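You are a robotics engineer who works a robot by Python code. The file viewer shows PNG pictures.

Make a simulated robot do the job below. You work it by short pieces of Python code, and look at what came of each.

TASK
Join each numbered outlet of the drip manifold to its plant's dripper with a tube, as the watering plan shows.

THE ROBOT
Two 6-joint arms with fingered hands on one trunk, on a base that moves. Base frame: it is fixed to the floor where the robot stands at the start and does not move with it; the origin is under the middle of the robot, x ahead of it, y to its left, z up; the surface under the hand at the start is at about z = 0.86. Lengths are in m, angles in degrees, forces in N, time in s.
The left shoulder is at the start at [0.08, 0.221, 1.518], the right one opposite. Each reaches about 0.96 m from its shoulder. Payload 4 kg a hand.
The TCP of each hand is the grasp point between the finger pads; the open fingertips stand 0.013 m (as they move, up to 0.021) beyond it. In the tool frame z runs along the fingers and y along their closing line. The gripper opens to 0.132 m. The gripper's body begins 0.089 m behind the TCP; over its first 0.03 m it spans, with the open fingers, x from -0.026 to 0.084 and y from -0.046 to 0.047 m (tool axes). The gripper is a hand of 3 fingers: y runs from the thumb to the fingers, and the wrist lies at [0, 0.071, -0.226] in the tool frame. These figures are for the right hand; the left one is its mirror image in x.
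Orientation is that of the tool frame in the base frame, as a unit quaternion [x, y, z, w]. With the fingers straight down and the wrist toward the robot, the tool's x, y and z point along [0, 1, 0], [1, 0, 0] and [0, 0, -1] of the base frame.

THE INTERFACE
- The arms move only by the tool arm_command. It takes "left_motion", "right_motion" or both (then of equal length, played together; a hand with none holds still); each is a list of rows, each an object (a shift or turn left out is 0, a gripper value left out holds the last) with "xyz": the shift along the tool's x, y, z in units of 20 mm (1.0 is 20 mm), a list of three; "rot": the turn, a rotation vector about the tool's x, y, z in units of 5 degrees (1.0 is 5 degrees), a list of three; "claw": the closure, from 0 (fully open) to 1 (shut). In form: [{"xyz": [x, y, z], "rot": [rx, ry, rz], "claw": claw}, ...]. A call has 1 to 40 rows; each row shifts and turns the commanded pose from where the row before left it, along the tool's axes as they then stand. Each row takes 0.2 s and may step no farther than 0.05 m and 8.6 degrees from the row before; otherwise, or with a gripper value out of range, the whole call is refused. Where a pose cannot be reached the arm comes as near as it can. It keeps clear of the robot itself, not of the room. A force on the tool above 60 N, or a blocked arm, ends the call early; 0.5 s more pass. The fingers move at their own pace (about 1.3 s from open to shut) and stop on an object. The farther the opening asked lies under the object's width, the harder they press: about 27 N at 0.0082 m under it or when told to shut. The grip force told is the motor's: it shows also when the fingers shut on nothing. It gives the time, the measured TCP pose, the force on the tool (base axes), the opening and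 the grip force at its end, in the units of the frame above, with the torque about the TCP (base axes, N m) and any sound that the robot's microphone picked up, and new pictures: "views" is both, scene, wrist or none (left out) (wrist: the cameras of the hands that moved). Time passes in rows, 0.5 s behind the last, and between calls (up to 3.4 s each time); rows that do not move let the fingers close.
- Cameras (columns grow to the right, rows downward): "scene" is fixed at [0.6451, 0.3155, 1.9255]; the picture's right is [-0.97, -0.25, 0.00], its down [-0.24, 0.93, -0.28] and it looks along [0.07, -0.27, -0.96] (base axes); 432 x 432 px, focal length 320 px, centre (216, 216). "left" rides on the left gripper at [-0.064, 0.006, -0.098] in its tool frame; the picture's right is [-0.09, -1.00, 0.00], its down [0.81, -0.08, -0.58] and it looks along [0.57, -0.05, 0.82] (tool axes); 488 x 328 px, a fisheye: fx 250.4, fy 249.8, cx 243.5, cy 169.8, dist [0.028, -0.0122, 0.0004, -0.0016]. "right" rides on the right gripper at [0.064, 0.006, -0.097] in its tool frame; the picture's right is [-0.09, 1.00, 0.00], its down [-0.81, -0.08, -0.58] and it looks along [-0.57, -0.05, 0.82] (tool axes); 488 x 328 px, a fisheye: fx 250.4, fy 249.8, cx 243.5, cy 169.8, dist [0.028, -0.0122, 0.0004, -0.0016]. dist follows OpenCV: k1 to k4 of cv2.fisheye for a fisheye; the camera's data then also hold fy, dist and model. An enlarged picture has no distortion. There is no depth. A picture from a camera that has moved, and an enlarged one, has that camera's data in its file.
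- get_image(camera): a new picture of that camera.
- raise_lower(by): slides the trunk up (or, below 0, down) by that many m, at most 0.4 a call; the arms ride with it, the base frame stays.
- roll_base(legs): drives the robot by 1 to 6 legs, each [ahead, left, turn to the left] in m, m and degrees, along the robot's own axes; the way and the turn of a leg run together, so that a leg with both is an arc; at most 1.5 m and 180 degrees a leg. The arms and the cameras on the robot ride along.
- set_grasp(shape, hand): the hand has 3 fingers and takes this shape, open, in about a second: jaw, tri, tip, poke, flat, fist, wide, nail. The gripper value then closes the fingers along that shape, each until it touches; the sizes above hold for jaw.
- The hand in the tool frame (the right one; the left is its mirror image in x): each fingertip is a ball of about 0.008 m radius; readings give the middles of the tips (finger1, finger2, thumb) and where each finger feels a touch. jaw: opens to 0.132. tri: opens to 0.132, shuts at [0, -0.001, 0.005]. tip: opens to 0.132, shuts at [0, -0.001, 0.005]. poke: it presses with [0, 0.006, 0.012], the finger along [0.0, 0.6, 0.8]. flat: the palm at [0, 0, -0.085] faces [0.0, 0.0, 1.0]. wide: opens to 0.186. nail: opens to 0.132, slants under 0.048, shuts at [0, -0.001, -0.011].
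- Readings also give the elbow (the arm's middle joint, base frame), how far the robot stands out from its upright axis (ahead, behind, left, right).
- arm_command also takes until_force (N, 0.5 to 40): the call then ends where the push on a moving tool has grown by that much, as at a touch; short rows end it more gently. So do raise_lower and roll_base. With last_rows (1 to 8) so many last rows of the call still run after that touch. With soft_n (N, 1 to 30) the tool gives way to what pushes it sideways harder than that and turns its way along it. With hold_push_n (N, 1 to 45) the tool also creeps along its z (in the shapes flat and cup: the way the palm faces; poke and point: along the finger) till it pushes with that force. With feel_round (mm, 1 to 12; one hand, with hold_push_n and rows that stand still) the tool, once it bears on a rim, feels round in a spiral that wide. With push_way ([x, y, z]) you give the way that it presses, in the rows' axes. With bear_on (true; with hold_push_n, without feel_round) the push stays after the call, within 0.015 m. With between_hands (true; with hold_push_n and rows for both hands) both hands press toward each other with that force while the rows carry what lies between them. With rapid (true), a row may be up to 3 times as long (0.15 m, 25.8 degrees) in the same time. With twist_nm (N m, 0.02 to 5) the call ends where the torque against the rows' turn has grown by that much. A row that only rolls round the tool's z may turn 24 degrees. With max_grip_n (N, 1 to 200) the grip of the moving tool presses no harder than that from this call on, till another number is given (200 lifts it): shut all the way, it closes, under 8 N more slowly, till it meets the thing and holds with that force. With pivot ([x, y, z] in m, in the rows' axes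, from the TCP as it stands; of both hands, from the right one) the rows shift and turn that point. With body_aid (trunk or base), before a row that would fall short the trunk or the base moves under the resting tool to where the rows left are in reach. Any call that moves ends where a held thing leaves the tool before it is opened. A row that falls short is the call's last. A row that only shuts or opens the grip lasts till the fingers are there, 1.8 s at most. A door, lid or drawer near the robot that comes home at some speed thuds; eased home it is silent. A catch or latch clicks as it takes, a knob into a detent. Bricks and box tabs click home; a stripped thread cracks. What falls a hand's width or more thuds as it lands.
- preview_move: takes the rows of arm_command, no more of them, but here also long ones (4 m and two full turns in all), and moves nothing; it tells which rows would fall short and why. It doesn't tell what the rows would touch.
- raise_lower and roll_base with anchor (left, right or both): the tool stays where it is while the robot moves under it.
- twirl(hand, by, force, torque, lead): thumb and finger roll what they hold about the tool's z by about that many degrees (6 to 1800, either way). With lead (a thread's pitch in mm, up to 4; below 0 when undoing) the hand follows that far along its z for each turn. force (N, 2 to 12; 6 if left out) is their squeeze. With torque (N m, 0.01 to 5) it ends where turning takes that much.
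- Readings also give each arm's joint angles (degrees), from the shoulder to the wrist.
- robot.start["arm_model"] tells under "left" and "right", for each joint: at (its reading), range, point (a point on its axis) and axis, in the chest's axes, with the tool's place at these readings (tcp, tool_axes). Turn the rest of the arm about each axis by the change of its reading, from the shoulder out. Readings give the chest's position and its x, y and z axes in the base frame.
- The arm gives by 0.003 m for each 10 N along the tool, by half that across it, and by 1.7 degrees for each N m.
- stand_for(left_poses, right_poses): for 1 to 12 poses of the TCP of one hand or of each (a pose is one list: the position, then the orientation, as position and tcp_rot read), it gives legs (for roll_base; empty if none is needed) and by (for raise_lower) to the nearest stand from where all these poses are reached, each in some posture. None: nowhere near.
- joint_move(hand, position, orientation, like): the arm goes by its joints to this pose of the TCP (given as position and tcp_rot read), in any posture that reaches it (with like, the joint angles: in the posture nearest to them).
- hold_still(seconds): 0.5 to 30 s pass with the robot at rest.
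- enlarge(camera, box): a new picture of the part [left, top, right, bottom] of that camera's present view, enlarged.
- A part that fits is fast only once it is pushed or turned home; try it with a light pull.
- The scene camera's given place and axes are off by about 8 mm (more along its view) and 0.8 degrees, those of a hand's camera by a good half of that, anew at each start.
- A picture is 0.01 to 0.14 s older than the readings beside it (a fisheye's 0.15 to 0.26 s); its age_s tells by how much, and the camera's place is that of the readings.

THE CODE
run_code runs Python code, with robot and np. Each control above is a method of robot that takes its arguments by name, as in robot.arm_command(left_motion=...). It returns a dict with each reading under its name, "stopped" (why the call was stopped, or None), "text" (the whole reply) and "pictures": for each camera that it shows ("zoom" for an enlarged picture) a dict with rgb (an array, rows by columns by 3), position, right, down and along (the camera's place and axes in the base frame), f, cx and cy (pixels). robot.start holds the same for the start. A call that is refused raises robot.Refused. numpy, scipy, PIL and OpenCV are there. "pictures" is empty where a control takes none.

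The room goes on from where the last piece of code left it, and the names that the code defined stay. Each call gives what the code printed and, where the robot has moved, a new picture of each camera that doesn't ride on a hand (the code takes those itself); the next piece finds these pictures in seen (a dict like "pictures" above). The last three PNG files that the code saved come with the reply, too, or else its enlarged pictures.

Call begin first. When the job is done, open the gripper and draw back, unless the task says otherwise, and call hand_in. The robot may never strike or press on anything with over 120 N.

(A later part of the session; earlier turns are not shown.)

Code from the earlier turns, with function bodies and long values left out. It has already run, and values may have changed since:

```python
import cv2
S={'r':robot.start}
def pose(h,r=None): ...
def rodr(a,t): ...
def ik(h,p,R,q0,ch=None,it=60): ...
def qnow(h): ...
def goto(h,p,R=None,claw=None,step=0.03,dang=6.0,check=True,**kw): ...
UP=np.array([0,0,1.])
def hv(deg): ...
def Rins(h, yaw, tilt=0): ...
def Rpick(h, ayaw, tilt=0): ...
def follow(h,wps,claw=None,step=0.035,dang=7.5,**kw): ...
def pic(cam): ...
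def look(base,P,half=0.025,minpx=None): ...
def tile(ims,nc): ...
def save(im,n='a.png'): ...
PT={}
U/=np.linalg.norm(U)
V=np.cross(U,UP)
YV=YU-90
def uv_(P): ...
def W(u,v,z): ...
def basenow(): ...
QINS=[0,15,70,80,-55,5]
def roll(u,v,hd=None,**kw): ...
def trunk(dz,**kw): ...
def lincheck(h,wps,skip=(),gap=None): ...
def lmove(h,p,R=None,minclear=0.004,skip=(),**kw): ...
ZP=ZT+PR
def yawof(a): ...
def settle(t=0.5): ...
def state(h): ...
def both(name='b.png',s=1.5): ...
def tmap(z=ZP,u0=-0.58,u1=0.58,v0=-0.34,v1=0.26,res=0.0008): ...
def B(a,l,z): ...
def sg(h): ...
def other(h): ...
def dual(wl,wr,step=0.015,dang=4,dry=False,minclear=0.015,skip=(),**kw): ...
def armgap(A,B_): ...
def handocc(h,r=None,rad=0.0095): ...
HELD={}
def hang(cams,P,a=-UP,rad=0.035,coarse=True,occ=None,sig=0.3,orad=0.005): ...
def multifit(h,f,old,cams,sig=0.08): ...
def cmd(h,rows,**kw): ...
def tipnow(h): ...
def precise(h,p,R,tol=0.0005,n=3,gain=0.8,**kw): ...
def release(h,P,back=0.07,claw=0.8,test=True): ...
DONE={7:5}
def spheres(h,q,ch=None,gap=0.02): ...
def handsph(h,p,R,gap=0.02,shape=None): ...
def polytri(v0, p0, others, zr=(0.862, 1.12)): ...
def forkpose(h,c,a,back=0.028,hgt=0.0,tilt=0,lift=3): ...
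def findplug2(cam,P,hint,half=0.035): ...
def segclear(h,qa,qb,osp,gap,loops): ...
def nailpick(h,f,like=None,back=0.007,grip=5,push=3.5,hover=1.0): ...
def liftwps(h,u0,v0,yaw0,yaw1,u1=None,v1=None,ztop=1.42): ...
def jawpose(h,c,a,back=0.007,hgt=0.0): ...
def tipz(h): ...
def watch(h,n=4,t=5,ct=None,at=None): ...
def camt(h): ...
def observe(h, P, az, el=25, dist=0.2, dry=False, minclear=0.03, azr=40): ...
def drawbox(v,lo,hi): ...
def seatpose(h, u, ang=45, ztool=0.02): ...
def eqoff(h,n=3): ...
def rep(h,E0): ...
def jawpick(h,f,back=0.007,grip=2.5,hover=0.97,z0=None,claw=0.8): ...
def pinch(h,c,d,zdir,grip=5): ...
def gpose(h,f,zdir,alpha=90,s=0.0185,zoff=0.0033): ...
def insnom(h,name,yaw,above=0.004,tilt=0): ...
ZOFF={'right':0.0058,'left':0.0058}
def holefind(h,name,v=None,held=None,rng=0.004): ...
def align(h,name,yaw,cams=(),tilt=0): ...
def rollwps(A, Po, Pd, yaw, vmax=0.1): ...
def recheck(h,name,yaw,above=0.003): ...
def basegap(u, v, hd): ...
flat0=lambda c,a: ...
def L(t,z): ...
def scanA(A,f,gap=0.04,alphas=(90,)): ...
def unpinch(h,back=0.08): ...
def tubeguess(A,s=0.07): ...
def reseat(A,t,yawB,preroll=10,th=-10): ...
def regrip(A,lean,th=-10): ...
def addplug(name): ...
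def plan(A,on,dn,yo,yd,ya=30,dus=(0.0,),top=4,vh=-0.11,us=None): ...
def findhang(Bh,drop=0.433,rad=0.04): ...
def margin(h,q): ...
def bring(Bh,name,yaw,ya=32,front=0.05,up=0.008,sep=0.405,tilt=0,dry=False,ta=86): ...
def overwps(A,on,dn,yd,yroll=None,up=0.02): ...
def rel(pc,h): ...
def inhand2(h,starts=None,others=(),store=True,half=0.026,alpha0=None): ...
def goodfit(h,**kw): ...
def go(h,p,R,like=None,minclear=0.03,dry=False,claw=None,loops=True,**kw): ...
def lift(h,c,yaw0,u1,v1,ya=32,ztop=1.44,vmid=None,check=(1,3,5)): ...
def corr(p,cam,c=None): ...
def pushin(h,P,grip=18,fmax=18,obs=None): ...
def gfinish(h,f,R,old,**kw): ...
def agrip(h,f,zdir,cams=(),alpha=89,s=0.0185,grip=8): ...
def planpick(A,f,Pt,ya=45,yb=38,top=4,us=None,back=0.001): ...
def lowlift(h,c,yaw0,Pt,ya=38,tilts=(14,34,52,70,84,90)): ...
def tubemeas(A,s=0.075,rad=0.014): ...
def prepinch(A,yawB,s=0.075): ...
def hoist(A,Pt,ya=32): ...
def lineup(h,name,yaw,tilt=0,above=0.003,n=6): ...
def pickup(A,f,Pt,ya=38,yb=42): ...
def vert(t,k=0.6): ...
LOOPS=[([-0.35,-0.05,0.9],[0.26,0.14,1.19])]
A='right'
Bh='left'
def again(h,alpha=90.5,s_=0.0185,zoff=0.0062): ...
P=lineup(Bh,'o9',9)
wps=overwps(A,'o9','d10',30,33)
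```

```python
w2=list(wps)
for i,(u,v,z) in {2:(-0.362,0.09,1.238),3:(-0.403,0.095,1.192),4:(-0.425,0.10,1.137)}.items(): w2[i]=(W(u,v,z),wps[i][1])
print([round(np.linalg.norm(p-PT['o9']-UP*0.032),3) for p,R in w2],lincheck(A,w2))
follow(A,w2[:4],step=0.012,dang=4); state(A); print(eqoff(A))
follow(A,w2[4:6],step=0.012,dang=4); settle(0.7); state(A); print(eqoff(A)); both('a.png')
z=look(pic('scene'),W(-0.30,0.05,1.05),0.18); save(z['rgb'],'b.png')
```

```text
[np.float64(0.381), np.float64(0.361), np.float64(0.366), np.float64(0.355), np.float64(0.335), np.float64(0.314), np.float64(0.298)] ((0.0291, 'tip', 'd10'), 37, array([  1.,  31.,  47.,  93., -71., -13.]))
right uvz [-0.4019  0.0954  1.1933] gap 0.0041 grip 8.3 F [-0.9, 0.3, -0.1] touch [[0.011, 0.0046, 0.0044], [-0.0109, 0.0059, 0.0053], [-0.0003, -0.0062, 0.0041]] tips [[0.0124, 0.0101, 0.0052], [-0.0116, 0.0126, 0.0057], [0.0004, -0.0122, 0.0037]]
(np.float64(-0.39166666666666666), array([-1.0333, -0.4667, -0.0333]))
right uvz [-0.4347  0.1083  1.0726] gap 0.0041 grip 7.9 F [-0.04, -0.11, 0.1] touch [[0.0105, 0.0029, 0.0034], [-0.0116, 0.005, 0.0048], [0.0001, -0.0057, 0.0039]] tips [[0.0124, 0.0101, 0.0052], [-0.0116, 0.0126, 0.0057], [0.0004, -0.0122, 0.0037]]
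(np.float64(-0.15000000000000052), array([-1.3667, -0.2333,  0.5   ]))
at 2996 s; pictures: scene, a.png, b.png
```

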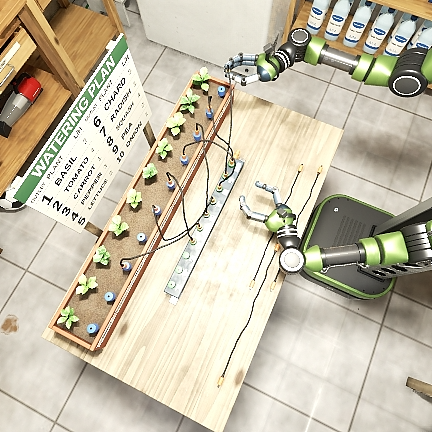

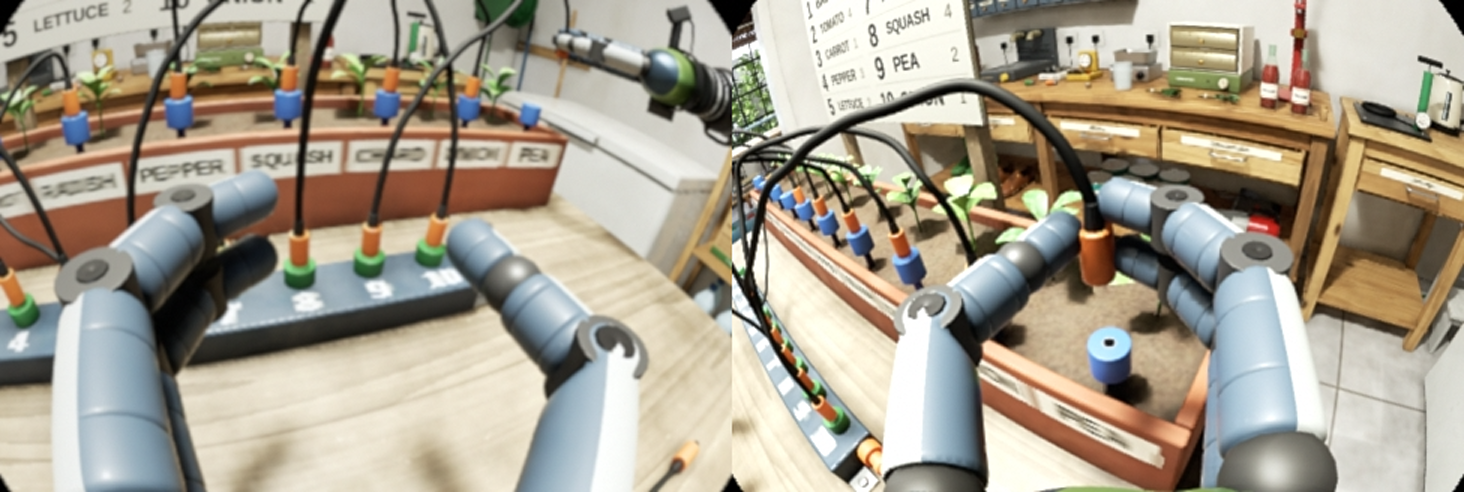

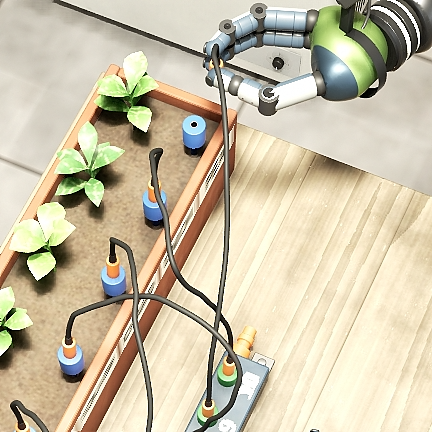

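```python
follow(A,w2[6:],step=0.008,dang=4); settle(0.7)
P=lineup(A,'d10',30); print(eqoff(A,6),qnow(A))
```

```text
follow err right [0.0046 0.1229]
right c [-8.3  0.2  5.5] a [-1.    -0.02  -0.006] alpha 90.4 tip [-29.4  -0.2   5.4] [(34, 20, 0.03)] []
  hole d10 [-2.5 -0.8] 0.99
  tip over hole [-2.7 -0.5 21.2] lean 1.4
goto err right [0.0042 0.3382]
right c [-8.3  0.2  5.3] a [-1.    -0.022 -0.014] alpha 90.8 tip [-29.4  -0.2   5.1] [(35, 16, 0.06)] []
  hole d10 [ 1.1 -0.2] 0.99
  tip over hole [-0.1  0.4  3.7] lean 0.3
(np.float64(-0.34166666666666723), array([-1.2   , -0.8667,  0.35  ])) [  1.   32.   40.7  95.6 -71.8 -19.5]
at 3003 s; pictures: scene, a.png
```

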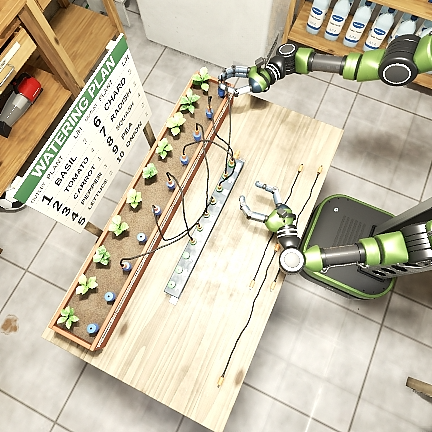

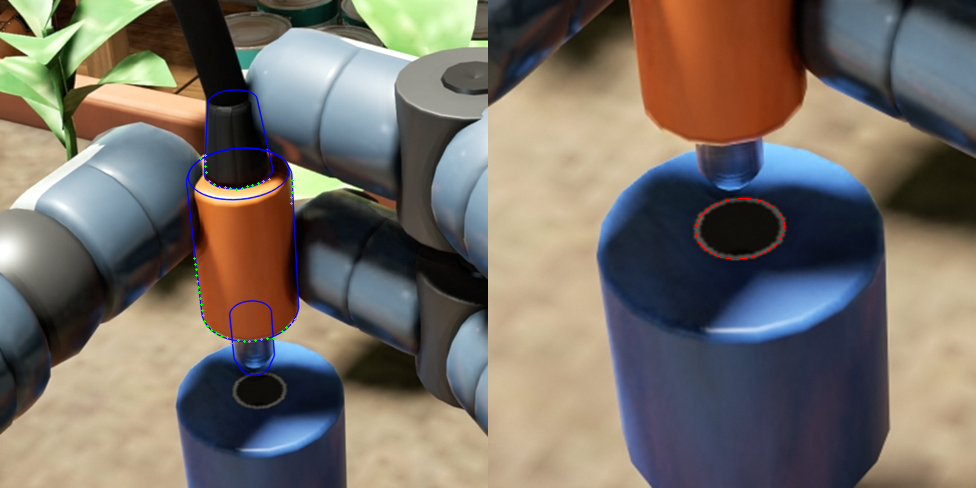

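```python
ok=pushin(A,P); print(eqoff(A))
```

```text
heard: snap
0.8:-0.3 -0.5:-0.2 -1.9:0.3 -3.6:0.9 -4.3:2.5 -4.6:3.8 -5.7:5.3 -6.4:5.8 -7.6:8.1 -7.5:10.3 -10.3:11.0 -11.4:8.8 [-0.8  2.   8.8]
SNAP
(np.float64(-1.2416666666666667), array([-1.0667, -1.8333, -1.0333]))
at 3019 s; pictures: scene, b.png
```

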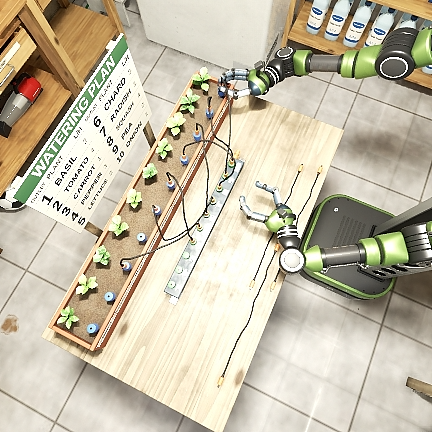

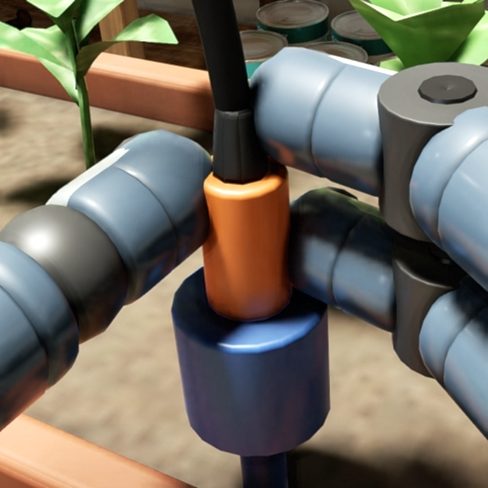

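```python
release(A,P,back=0.07,claw=0.8); DONE[9]=10; addplug('d10')
lmove(A,W(-0.55,-0.07,1.10),Rins('right',YV+20,0),step=0.02); settle(0.5)
LOOPS[:]=[([-0.44,-0.05,0.9],[0.26,0.14,1.19])]
both('a.png'); save(tmap(),'map.png')
```

```text
[ -0.2  -0.6 -11.3] [-0.67  1.41  6.2 ] 18.4
   [ -0.5  -0.6 -11. ] [0.08 1.07 1.88] 17.8
   [ -0.6  -0.6 -10.8] [ 0.71  1.27 -0.94] 17.7
   [ 0.5  0.5 -9.3] [ 0.59  1.52 -7.7 ] 18.2
pull -7.7 moved 2.1
right uvz [-0.4611  0.0653  1.0096] gap 0.0264 grip 0.0 F [0.6, 1.4, -0.3] touch None tips [[0.013, 0.0213, 0.0056], [-0.012, 0.0222, 0.0065], [-0.0002, -0.0229, 0.0047]]
at 3033 s; pictures: scene, a.png, map.png
```

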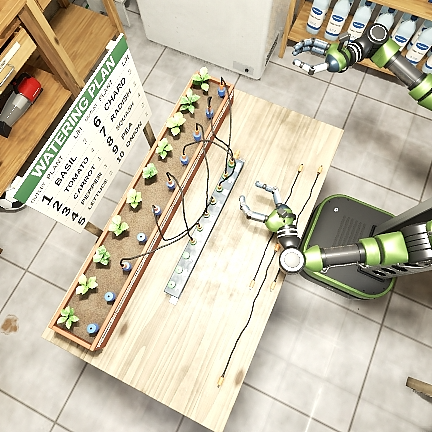

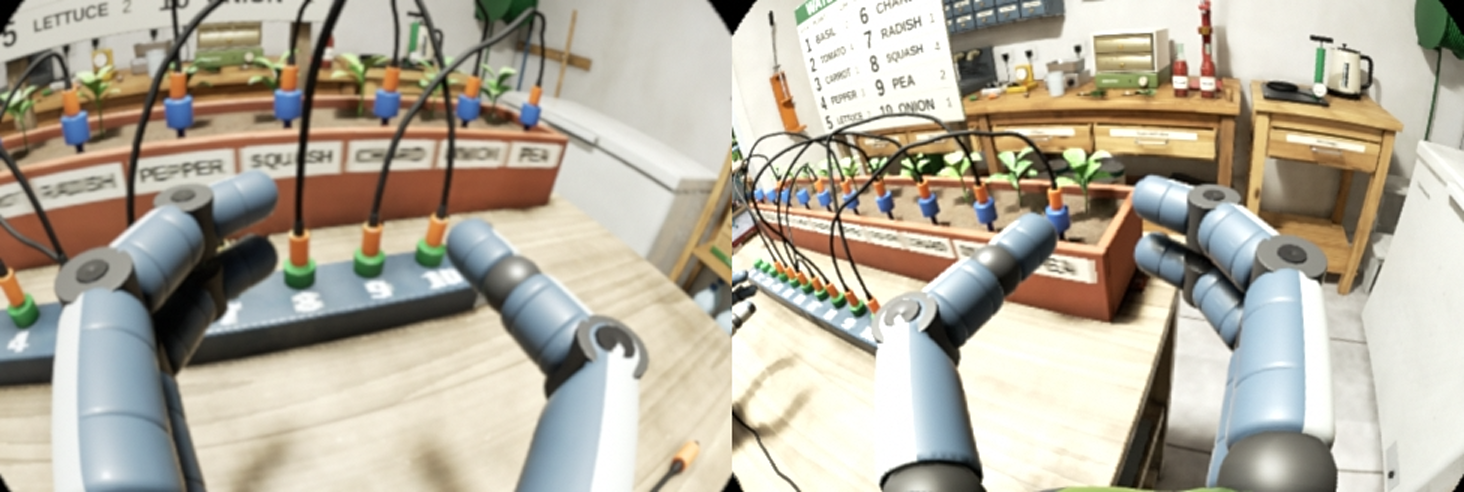

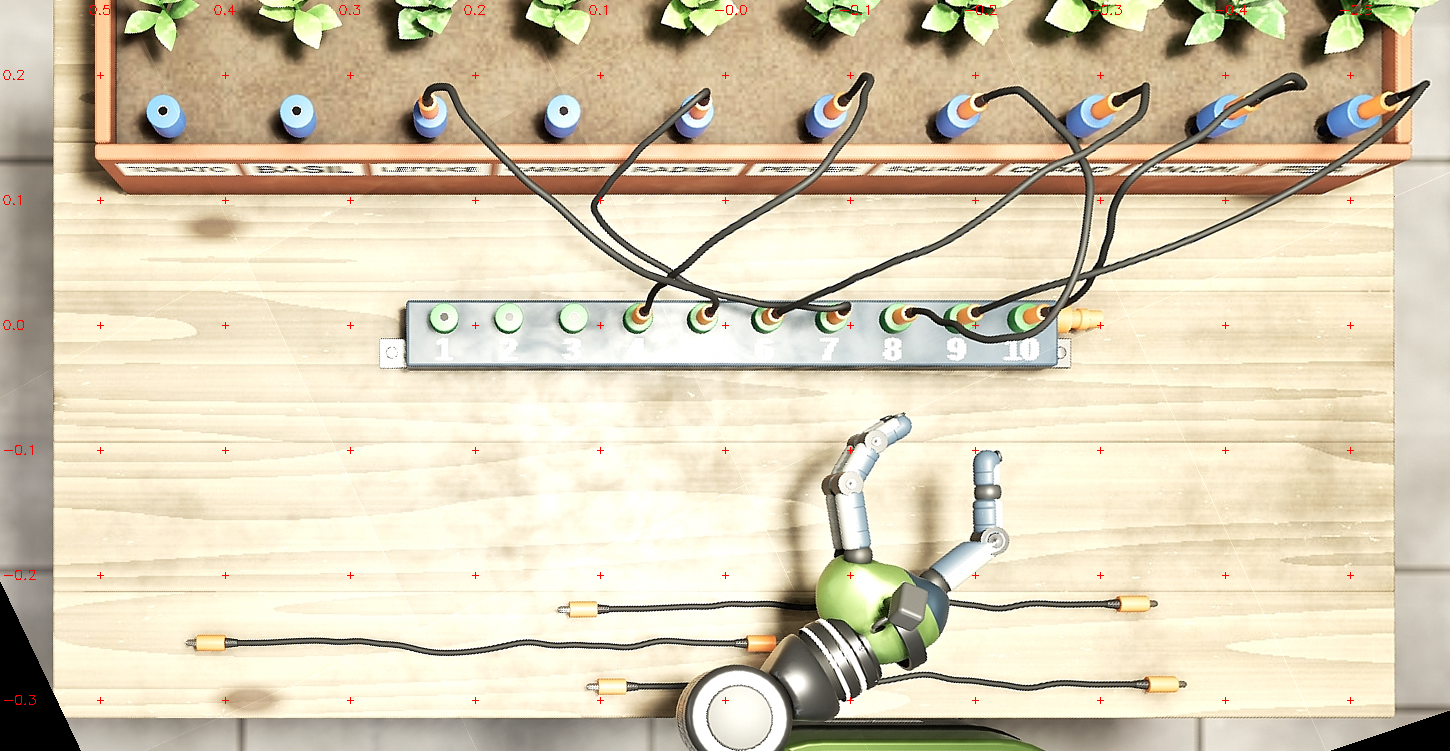

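```python
A='left'; Bh='right'; s=-1
f=findplug2('scene',W(-0.325,-0.223,ZP),-U); print(uv_(f['c']),yawof(f['a'])-YV,f['rms']); save(f['ims'][0],'b.png')
u0,v0,_=uv_(f['c']); Pt=W(u0-s*0.06,v0+0.02,1.13)
out=planpick(A,f,Pt,38,42)
```

```text
plug [-0.3253 -0.2229  0.8655] -88.7 [(79, 12, 0.15)]
[-0.3253 -0.2229  0.8655] -88.68735348081958 [(79, 12, 0.15)]
(25.2, -0.275, -0.81, 0.04, [[-32, 27, 45, -32, -41, -128, 0.184], [-32, 21, 71, -24, -59, -141, 0.286], [-23, -7, 93, -101, -25, 13, 0.223], [-4, 9, 64, 94, -79, -18, 0.137], [4, -1, 76, 91, -87, -16, 0.147]])
(25.1, -0.275, -0.81, -0.02, [[-32, 22, 62, -26, -53, -137, 0.185], [-32, 21, 81, -22, -68, -145, 0.286], [-23, -8, 104, -80, -25, -10, 0.223], [-4, 5, 79, 91, -78, -6, 0.136], [4, -4, 89, 90, -86, -5, 0.146]])
(23.6, -0.275, -0.81, -0.08, [[-32, 21, 74, -23, -62, -142, 0.186], [-32, 23, 88, -21, -77, -148, 0.269], [-23, -7, 113, -61, -28, -32, 0.224], [-4, 4, 90, 89, -78, 4, 0.136], [4, -5, 100, 90, -86, 5, 0.145]])
(23.3, -0.275, -0.84, -0.02, [[-30, 28, 54, -26, -49, -137, 0.185], [-30, 26, 74, -22, -66, -146, 0.286], [-21, -3, 100, -79, -23, -11, 0.223], [-4, 10, 72, 92, -79, -8, 0.136], [4, 1, 84, 90, -86, -5, 0.146]])
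at 3033 s; pictures: b.png
```

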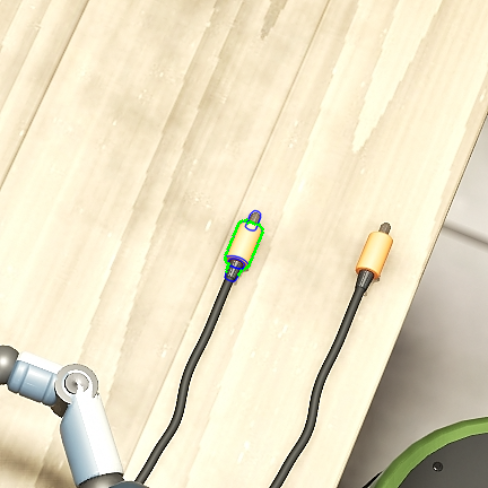

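```python
trunk(-0.03); roll(-0.365,-0.815); roll(-0.275,-0.815)
go('right',B(0.57,-0.25,1.13),Rins('right',YV+30,0),like=QINS,claw=0.6)
t=pickup(A,f,Pt); save(tile(t['ims'],len(t['ims'])),'b.png')
```

```text
base [ -0.37   -0.817  -0.03  -10.2  ]
base [ -0.271  -0.812  -0.03  -10.1  ]
right [ 18  -6 106  88 -78   9] -> [  31    1   98   92 -101    9] 0 vias, clear>= 0.03 range [-0.52 -0.24  1.13] [-0.46 -0.22  1.13]
left [ 31  -6  87  90 -91  -9] -> [ -32   22   81  -22  -69 -145] 0 vias, clear>= 0.03 range [-0.32 -0.25  0.94] [-0.04 -0.22  1.02]
plug [-0.3236 -0.2233  0.8657] -89.5 [(78, 26, 0.08)]
tips [10.  10.3 11.2] [0.04, 0.03, 1.49]
offset 2.05 [1.0667 1.2667 2.9333]
left c [0.8 1.1 7.9] a [ 0.999 -0.031 -0.03 ] alpha 91.7 tip [21.9  0.4  7.3] [(33, 21, 0.06)] []
((0.0211, 'tip', 'table'), 27, array([-29.,  -4., 107., -64., -35., -31.]))
1 1.9 [1.1  1.6  2.45]
3 2.2 [1.2 1.5 3.1]
5 2.5 [2.15 2.35 2.7 ]
(np.float64(2.4625), array([1.8 , 2.25, 2.9 ]))
right [  32    0   99   92 -101   10] -> [  5  -3  90  90 -87  -4] 0 vias, clear>= 0.03 range [-0.49 -0.26  1.05] [-0.32 -0.24  1.12]
tube [-0.2761 -0.1966  1.0749] [-0.07  0.09 -0.99] 0.92
[-0.2774 -0.1947  1.055 ]
at 3082 s; pictures: scene, a.png, b.png
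```

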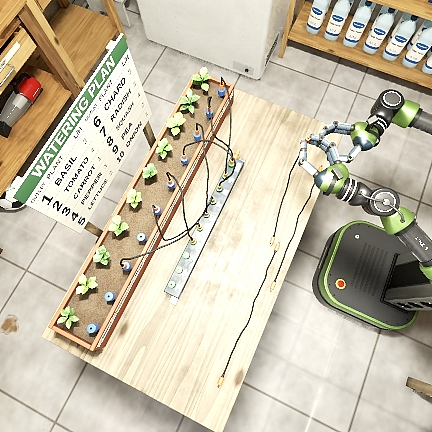

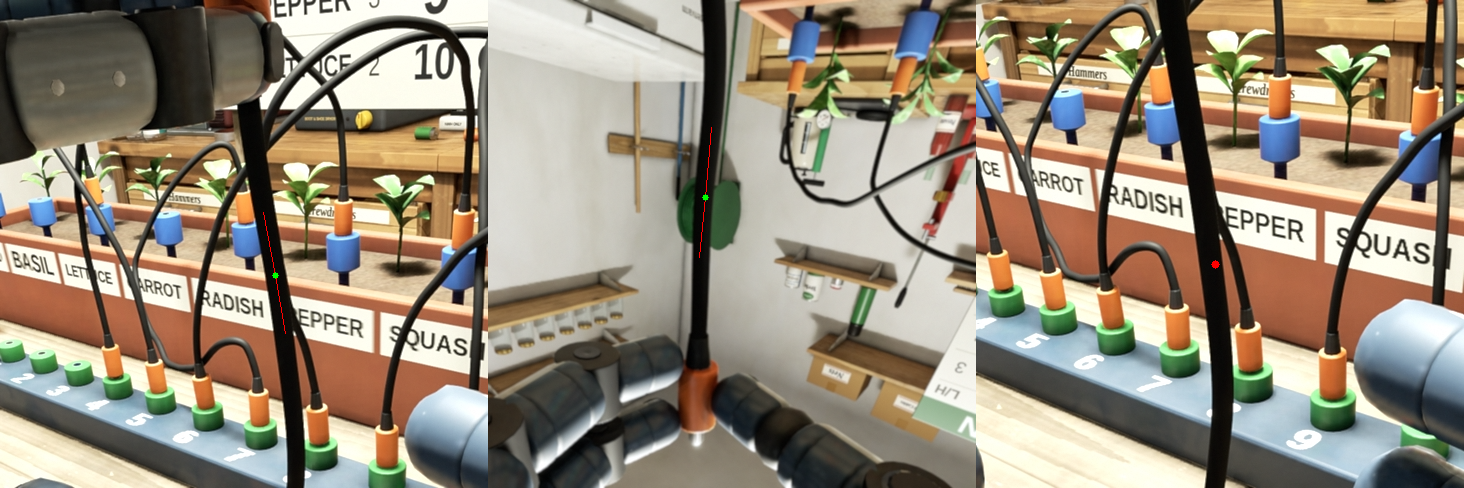

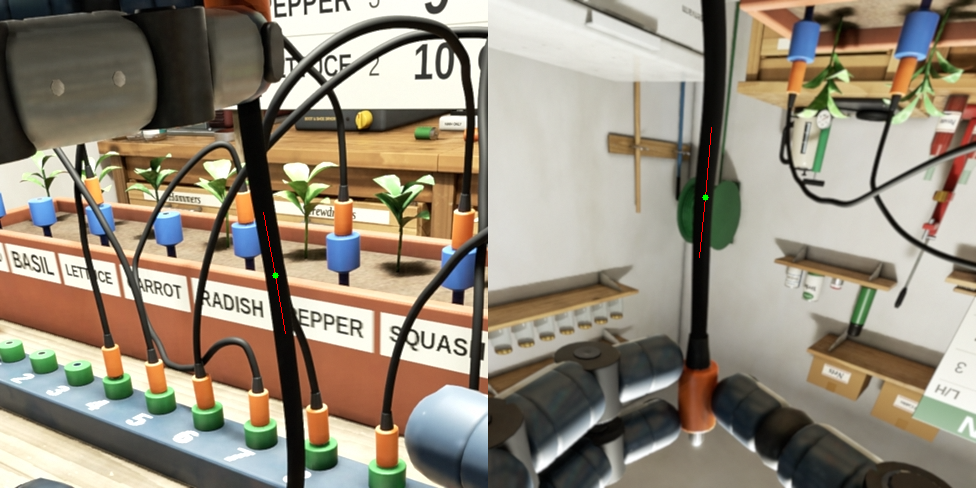

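```python
def regrip(A,lean,th=-10):
    Bh=other(A); p,R=pose(A); fs=[]
    for ang in (0.0,0.2,0.4):
        a0=-sg(A)*R[:,0]*np.cos(ang)+lean*np.sin(ang)
        try: f=hang([A,Bh],p+R@np.array([-sg(A)*0.004,0,0.007])+lean*0.008,a=a0,rad=0.02,occ=handocc(A)); fs.append(f)
        except Exception as e: print('fit failed',e)
    f=max(fs,key=lambda f:f['rms'][0][0]+f['rms'][0][1]-100*f['rms'][0][2]); print(' plug in tool',np.round(R.T@(f['c']-p)*1000,1),np.round(R.T@f['a'],2))
    save(tile([cv2.resize(i,(488,488)) for i in f['ims']],2),'c.png')
    if f['rms'][0][0]<55: raise Exception('poor fit')
    f=multifit(A,f,[],[A],sig=0.02); pa,Ra=gpose(A,f,rodr(f['a'],np.radians(sg(A)*th))@R[:,2],90,zoff=ZOFF[A]); q,e=ik(A,pa,Ra,qnow(A)); gp=armgap(spheres(A,q,gap=0.04),spheres(Bh,qnow(Bh),gap=0.002)); print(' ',np.round(q),gp,lincheck(A,[(pa,Ra)]))
    S['f']=f
    if gp[0]<0.004: raise Exception('hands too close')
    return gfinish(A,f,Ra,[],zoff=ZOFF[A])
ZOFF={'right':0.0062,'left':0.0062}; OFFR=(-0.5,1.2)
g=reseat(A,vert(t),YV-s*42,preroll=15,th=-5); print(eqoff(A,6))
```

```text
hands (0.035, 'thumb', 'cam')
 pinch spread 17.8 3.5 (np.float64(2.8583333333333334), array([3.5667, 1.8   , 3.0333]))
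hang [-0.278  -0.1944  1.1317] axis [-0.044 -0.     0.999] [(78, 33, 0.07), (42, 17, 0.01)] [-0.2 -0.9] 68 328
hang [-0.278  -0.1944  1.1317] axis [-0.044 -0.     0.999] [(78, 33, 0.07), (42, 17, 0.0)] [-0.2 -0.9] 67 317
hang [-0.2779 -0.1944  1.1317] axis [-0.044 -0.001  0.999] [(78, 33, 0.03), (42, 17, 0.01)] [-0.2 -0.9] 64 296
 plug in tool [ 1.8  4.3 15.9] [1.   0.04 0.03]
  fit [-0.2774 -0.1952  1.1314] [-0.029 -0.022  0.999] [78] []
  [-28.  -6. 103. -82. -35. -13.] (0.025, 'fing', 'thumb') ((0.1715, 'cam', 'table'), 29, array([-28.,  -6., 103., -82., -35., -13.]))
  fit [-0.2781 -0.1942  1.1317] [-0.024 -0.036  0.999] [78] []
  left to go (tool mm) [0.2 0.4 1.2]
  fit [-0.2777 -0.1943  1.1319] [-0.026 -0.035  0.999] [78] []
  left to go (tool mm) [-0.2 -0.5 -0.4]
  touch z-offsets [-0.   1.6  0.7] mean 0.7
left uvz [-0.2746 -0.1992  1.1247] gap 0.007 grip 8.0 F [-0.31, -0.02, 0.08] touch [[-0.0112, 0.0037, 0.0058], [0.0109, 0.007, 0.0055], [-0.0002, -0.0064, 0.0048]] tips [[-0.012, 0.0103, 0.0054], [0.0117, 0.0133, 0.005], [-0.0005, -0.0128, 0.0038]]
left c [7.4 1.4 6.6] a [ 1.    -0.019 -0.001] alpha 90.1 tip [28.5  1.   6.5] [(36, 23, 0.05)] []
(np.float64(0.9499999999999998), array([0.65  , 0.8167, 1.1667]))
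at 3120 s; pictures: scene, b.png, c.png, a.png
```

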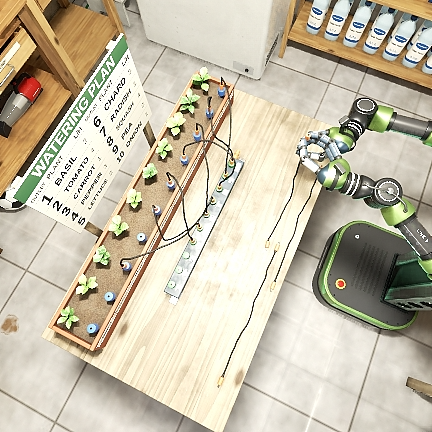

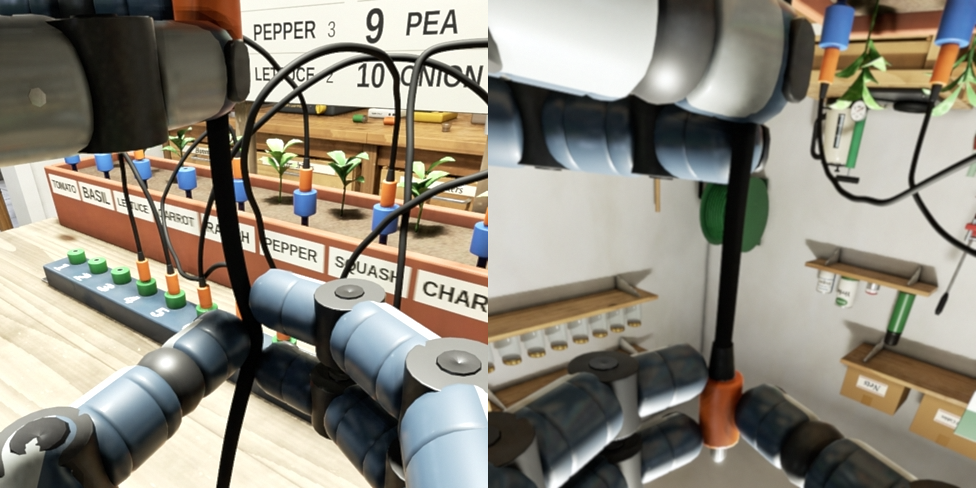

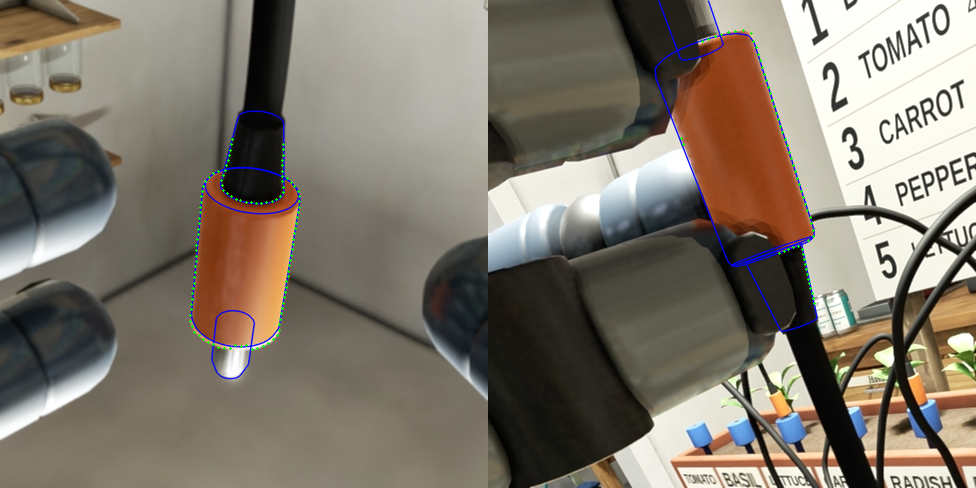

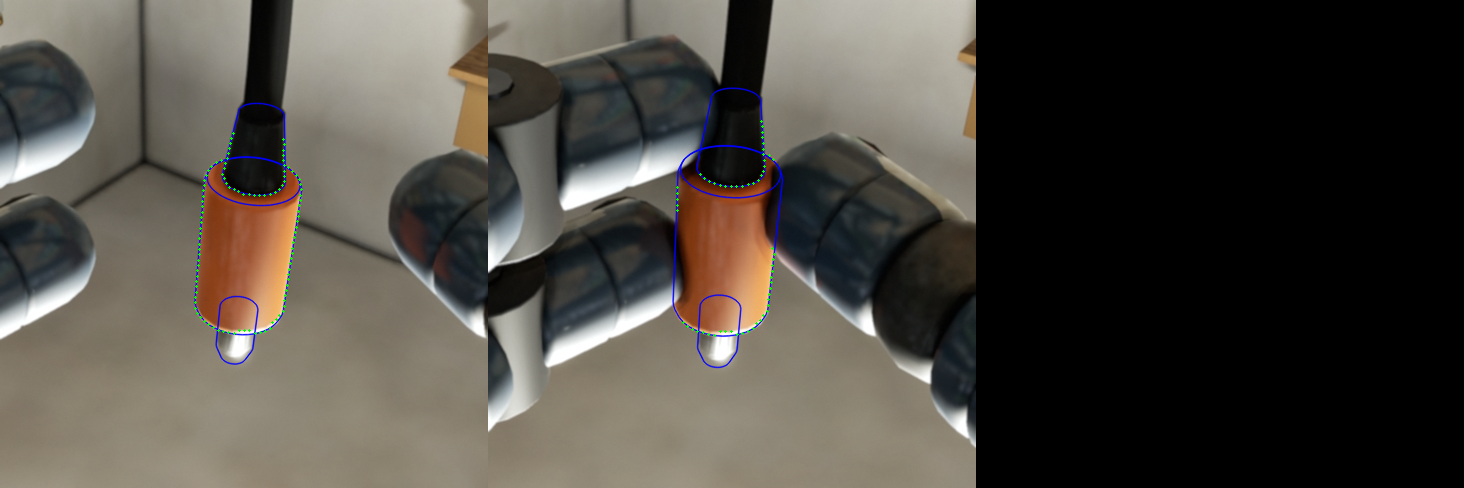

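```python
def nudge(h,sh,grip=8):
    p,R=pose(h); ct,at=HELD[h]; cmd(h,[{'claw':0.8},{'claw':0.72},{}],max_grip_n=200); settle(1.0)
    precise(h,p+R[:,2]*sh,R,tol=0.0006,n=4); f=dict(c=p+R@ct,a=R@at); f=multifit(h,f,[],[h],sig=0.05); p2,R2=pose(h); print(np.round(R2.T@(f['c']-p2)*1000,1))
    cmd(h,[{'claw':c} for c in (0.74,0.78,0.82,0.85,0.88)],max_grip_n=4); cmd(h,[{'claw':1.0},{}],max_grip_n=4); o=eqoff(h); print(o)
    if o[0] is None or abs(o[0])>2: raise Exception('bad')
    cmd(h,[{'claw':1.0},{}],max_grip_n=grip); settle(0.5); g=goodfit(h); print(eqoff(h,6)); save(g['ims'][0])
nudge(A,0.0008)
```

```text
fit [-0.2787 -0.1943  1.1314] [-0.025 -0.038  0.999] [78] []
[6.9 0.7 5.3]
(np.float64(0.5500000000000002), array([ 1.0333, -0.1667,  0.6667]))
left c [7.5 1.4 5.7] a [ 1.    -0.014 -0.   ] alpha 90.0 tip [28.6  1.1  5.7] [(38, 21, 0.05)] []
(np.float64(-0.5583333333333332), array([-0.3333, -0.9   , -0.5   ]))
at 3133 s; pictures: scene, a.png
```

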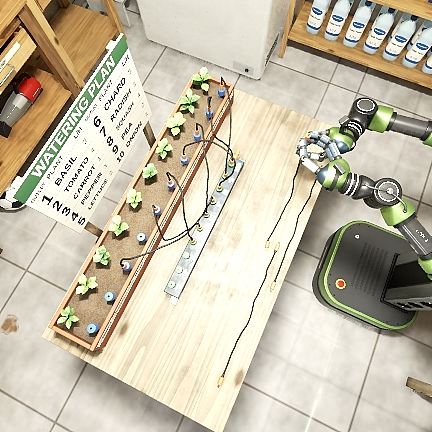

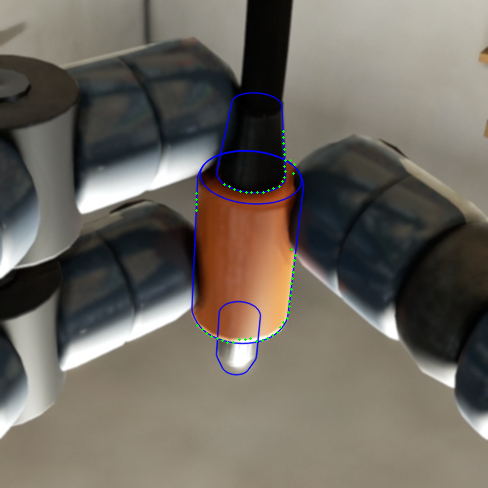

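```python
unpinch(Bh,0.07); settle(0.5); print(eqoff(A,4))
hoist(A,W(-0.21,-0.19,1.435))
out=plan(A,'o3','d4',-13,-30,vh=-0.08)
```

```text
unpinch gaps (0.025, 'thumb', 'fing') (0.039, 'thumb', 'fing')
(np.float64(-0.6062499999999998), array([-0.425, -0.8  , -0.6  ]))
right [  6  -2  84  98 -88   1] -> [ -3 -12  97  94 -49  -6] 1 vias, clear>= 0.013 range [-0.36 -0.25  1.04] [-0.33 -0.23  1.05]
((0.1915, 'cam', 'table'), 10, array([-17.,  18., 137., -27., -70., -80.]))
(np.float64(-0.5624999999999999), array([-0.45, -0.6 , -0.6 ]))
0.0 (23.1, 0.325, -0.66, -0.12, [[-1, -5, 87, 105, -27, -17, 0.019], [-47, 37, 102, -62, -71, -57, 0.204], [19, -9, 102, 89, -74, 3, 0.081], [-54, 43, 113, -65, -82, -71, 0.234], [-23, 39, 39, 101, -48, -16, 0.077]])
0.0 (21.2, 0.375, -0.63, -0.12, [[8, -9, 91, 101, -36, -13, 0.019], [-53, 39, 98, -67, -74, -53, 0.21], [30, -10, 103, 90, -85, 2, 0.081], [-60, 45, 107, -71, -84, -67, 0.242], [-28, 37, 42, 102, -43, -16, 0.077]])
0.0 (19.2, 0.275, -0.66, -0.12, [[-9, -4, 86, 113, -20, -24, 0.02], [-42, 33, 109, -57, -71, -62, 0.189], [11, -11, 104, 89, -66, 3, 0.081], [-50, 40, 121, -60, -83, -76, 0.219], [-18, 34, 48, 96, -52, -10, 0.076]])
0.0 (17.2, 0.275, -0.69, -0.12, [[-8, 0, 81, 113, -20, -24, 0.02], [-40, 35, 105, -56, -68, -60, 0.203], [10, -7, 100, 89, -65, 3, 0.081], [-47, 41, 117, -58, -81, -74, 0.23], [-17, 43, 31, 101, -54, -19, 0.077]])
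at 3156 s; pictures: scene
```

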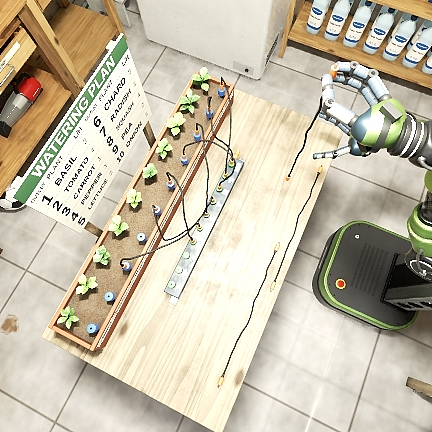

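```python
def handover(A,on,bu,bv_,dz,vh=-0.085):
    Bh=other(A); s=sg(A); uo=uv_(PT[on])[0]
    roll(bu,basenow()[1]); u_,v_,z_=basenow()[:3]; dv=bv_-v_; ddz=dz-z_
    w={Bh:[(W(uo+s*0.035,vh-0.05-dv,1.02-ddz),Rins(Bh,YV-s*15,0))],A:[(W(uo-s*0.005,vh-dv,1.435-ddz),Rpick(A,YV+s*32,88))]}
    dual(w['left'],w['right'],step=0.012); roll(bu,bv_); trunk(dz); settle(4)
    print(uv_(pose('left')[0]),uv_(pose('right')[0]),qnow('left'),qnow('right'),eqoff(A))
    return findhang(Bh,rad=0.04)
f=handover(A,'o3',0.325,-0.665,-0.10)
```

```text
base [ 0.325 -0.811 -0.029 -9.5  ]
clear (0.145, 'palm', 'table', 'right') hands (0.149, 'elbow', 'elbow') margin 10 rows 23 [-53.  39. 114. -62. -79. -68.] [ 30. -14. 106.  90. -85.   2.]
base [  0.324  -0.668  -0.03  -10.4  ]
[ 0.1212 -0.0911  1.4356] [ 0.0799 -0.1398  1.0196] [-53.2  39.1 115.6 -62.3 -79.1 -69.3] [ 30.6 -14.5 106.8  89.6 -85.2   2.3] (np.float64(0.4416666666666668), array([-0.4333, -0.8   ,  1.5   ]))
hang [ 0.1255 -0.095   1.0042] axis [-0.021 -0.03  -0.999] [(77, 33, 0.07), (51, 22, 0.22)] [0.7 0.2] 50 352
at 3182 s; pictures: scene, b.png
```

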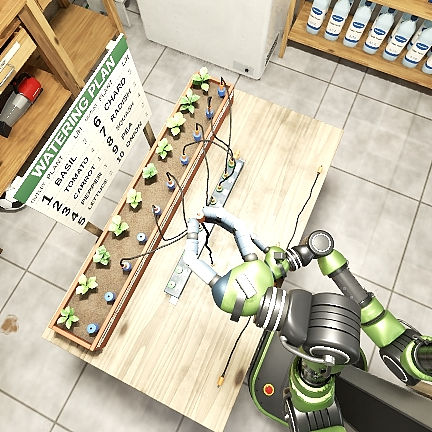

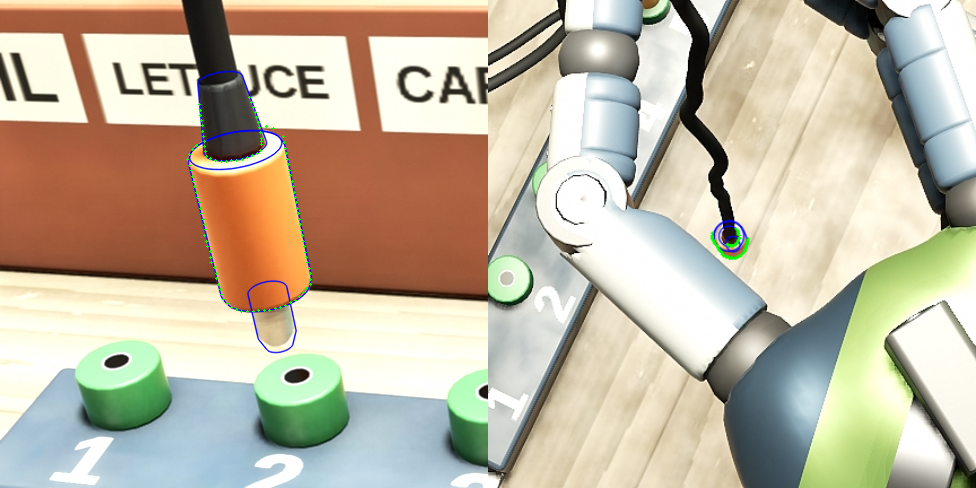

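```python
g=agrip(Bh,f,hv(YV-s*12),alpha=90); print(eqoff(Bh,6),eqoff(A,6))
```

```text
right [ 31 -14 107  90 -85   2] -> [ 29 -16 108  88 -82   3] 0 vias, clear>= 0.03 range [ 0.08 -0.15  1.01] [ 0.08 -0.15  1.01]
  fit [ 0.1261 -0.0938  1.0035] [-0.022 -0.03  -0.999] [73] []
  fit [ 0.1259 -0.095   1.0033] [-0.008 -0.044 -0.999] [77] []
  left to go (tool mm) [ 0.2 -0.2 -1.7]
  fit [ 0.1255 -0.0941  1.0031] [-0.006 -0.041 -0.999] [78] []
  left to go (tool mm) [ 0.1 -0.1  0. ]
  touch z-offsets [-1.  -1.1  0.4] mean -0.3
right uvz [ 0.1243 -0.0998  1.0107] gap 0.0074 grip 8.1 F [0.04, 0.0, 0.05] touch [[0.0115, 0.0039, 0.0038], [-0.0115, 0.0047, 0.0032], [-0.0006, -0.0058, 0.0027]] tips [[0.0122, 0.0103, 0.0047], [-0.0122, 0.0103, 0.0049], [0.0001, -0.0132, 0.0033]]
right c [-7.  -0.4  4.7] a [-0.995 -0.1   -0.005] alpha 90.3 tip [-28.   -2.5   4.5] [(29, 22, 0.05)] []
(np.float64(-0.47500000000000053), array([-0.8667, -0.8333, -0.1   ])) (np.float64(0.39166666666666616), array([-0.55  , -0.5833,  1.35  ]))
at 3201 s; pictures: scene, a.png
```

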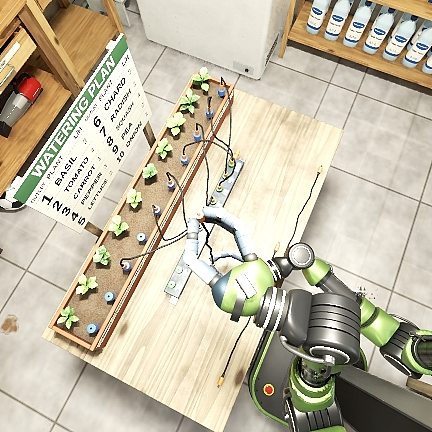

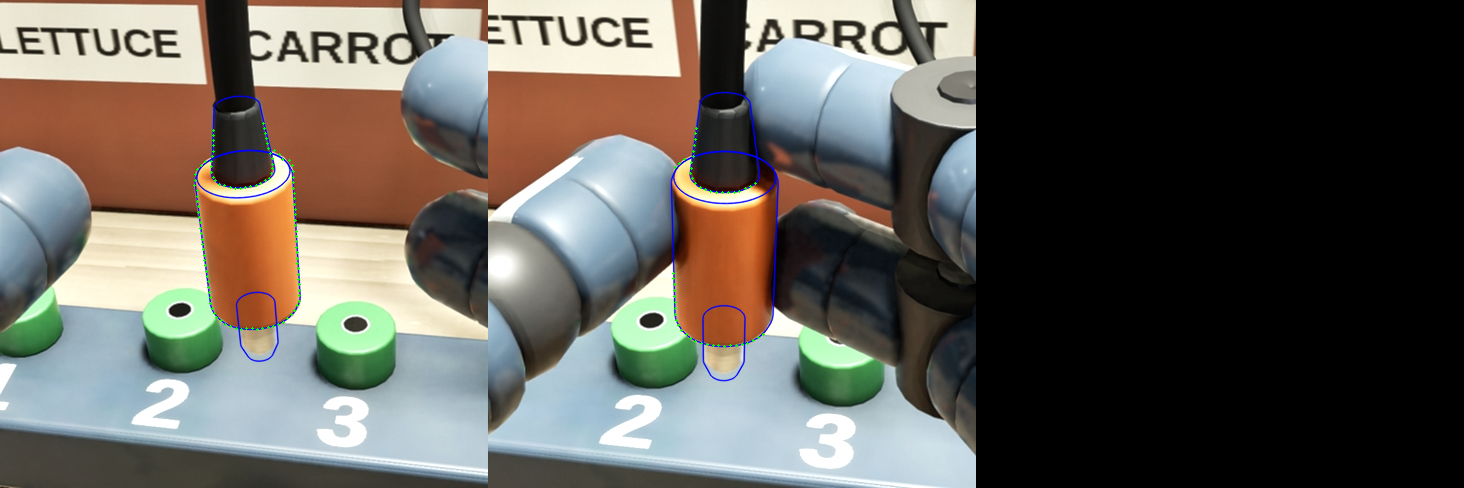

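```python
lmove(A,pose(Bh)[0]+UP*0.412,Rpick(A,YV+s*32,88),step=0.008)
bring(Bh,'o3',-12,ya=32,ta=88); settle(0.7)
P=lineup(Bh,'o3',-12); print(eqoff(Bh),eqoff(A),qnow(Bh))
```

```text
clear (0.0072, 'fing', 'po4', 'right') hands (0.156, 'elbow', 'elbow') margin 13 rows 19 [-45.  33. 102. -61. -66. -53.] [ -1.  -2.  83. 101. -28. -19.]
right c [-6.9 -0.4  4.7] a [-0.995 -0.1    0.017] alpha 89.0 tip [-27.9  -2.5   5. ] [(30, 21, 0.06)] []
  hole o3 [-0.9  0.2] 0.99
  tip over hole [1.  0.1 8.3] lean 1.6
right c [-6.8 -0.4  4.5] a [-0.995 -0.1    0.018] alpha 88.9 tip [-27.7  -2.5   4.8] [(30, 22, 0.05)] []
  hole o3 [-0.8 -0.1] 0.98
  tip over hole [0.4 0.9 3.9] lean 0.1
right c [-6.7 -0.4  4.3] a [-0.995 -0.101  0.022] alpha 88.7 tip [-27.6  -2.5   4.8] [(31, 21, 0.06)] []
  hole o3 [-0.8 -0.1] 0.97
  tip over hole [-0.1  0.5  3.9] lean 0.2
(np.float64(-0.6666666666666662), array([-1.3667, -0.7667, -0.2667])) (np.float64(0.4083333333333335), array([-0.2   ,  0.0333,  0.9   ])) [ -0.6  -3.5  84.2  98.3 -27.7 -15.5]
at 3213 s; pictures: scene, a.png
```

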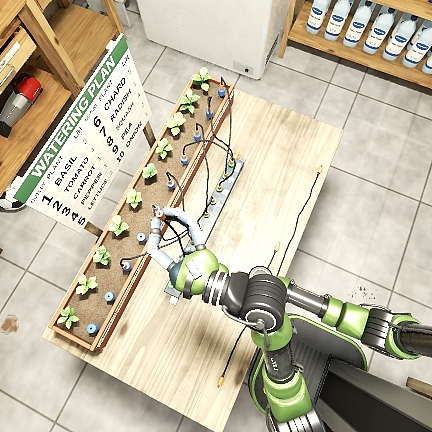

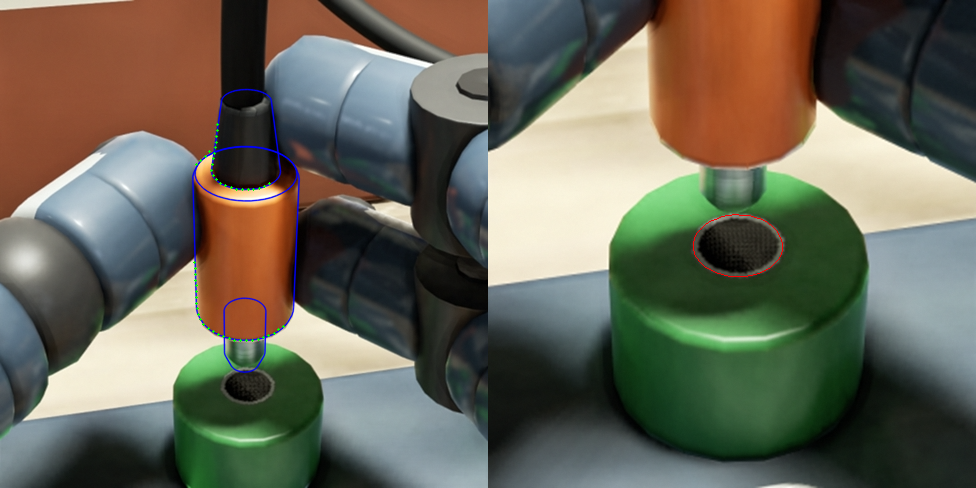

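```python
ok=pushin(Bh,P); print(eqoff(Bh),eqoff(A))
```

```text
2.2:-0.3 2.3:0.0 0.3:-0.0 -1.3:-0.2 -3.9:0.2 -3.3:2.6 -5.2:4.4 -5.4:5.2 -6.3:9.6 -6.7:11.4 -7.5:12.4 -7.9:14.9 -7.8:17.0 -7.9:19.1 [-1.  -0.1 19.1]
no snap
(np.float64(-1.275), array([-2.7667, -1.1333, -0.6   ])) (np.float64(0.19166666666666687), array([-0.6333, -0.9333,  1.1667]))
at 3234 s; pictures: scene, b.png
```

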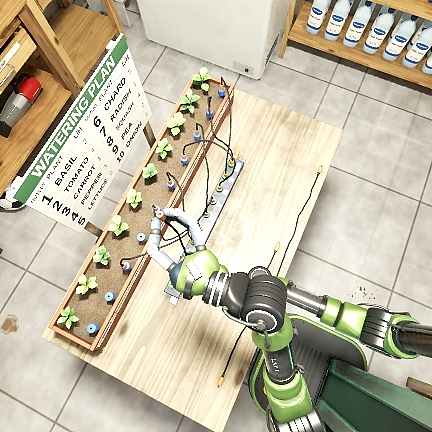

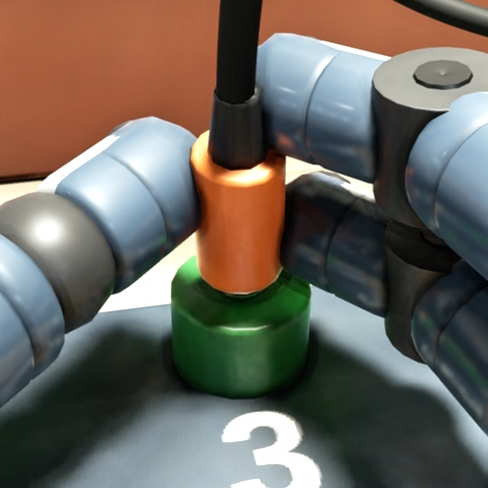

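```python
p,R=pose(Bh); goto(Bh,p+UP*0.002,None,check=False); settle(0.6); state(Bh)
g=goodfit(Bh,sig=(0.002,0.15)); p,R=pose(Bh); a=R@HELD[Bh][1]; print('axis',np.round([a@U,a@V,a[2]],3),np.round((tipnow(Bh)-P)*1000,1),eqoff(Bh)); save(g['ims'][0])
```

```text
right uvz [ 0.1275 -0.0051  0.925 ] gap 0.0067 grip 18.5 F [-0.02, 0.44, 15.63] touch [[0.0101, 0.0049, 0.0022], [-0.0111, 0.0062, 0.0056], [-0.0022, -0.0053, 0.003]] tips [[0.0115, 0.009, 0.005], [-0.0125, 0.0116, 0.0061], [0.0006, -0.0107, 0.0033]]
right c [-6.4  0.7  4.9] a [-0.987 -0.082  0.135] alpha 82.2 tip [-27.2  -1.    7.7] [(28, 18, 0.03)] []
axis [-0.043  0.121 -0.992] [ 2.6 -0.9 -7.4] (np.float64(-0.7416666666666665), array([-2.0333, -0.5333, -0.2   ]))
at 3237 s; pictures: scene, a.png
```

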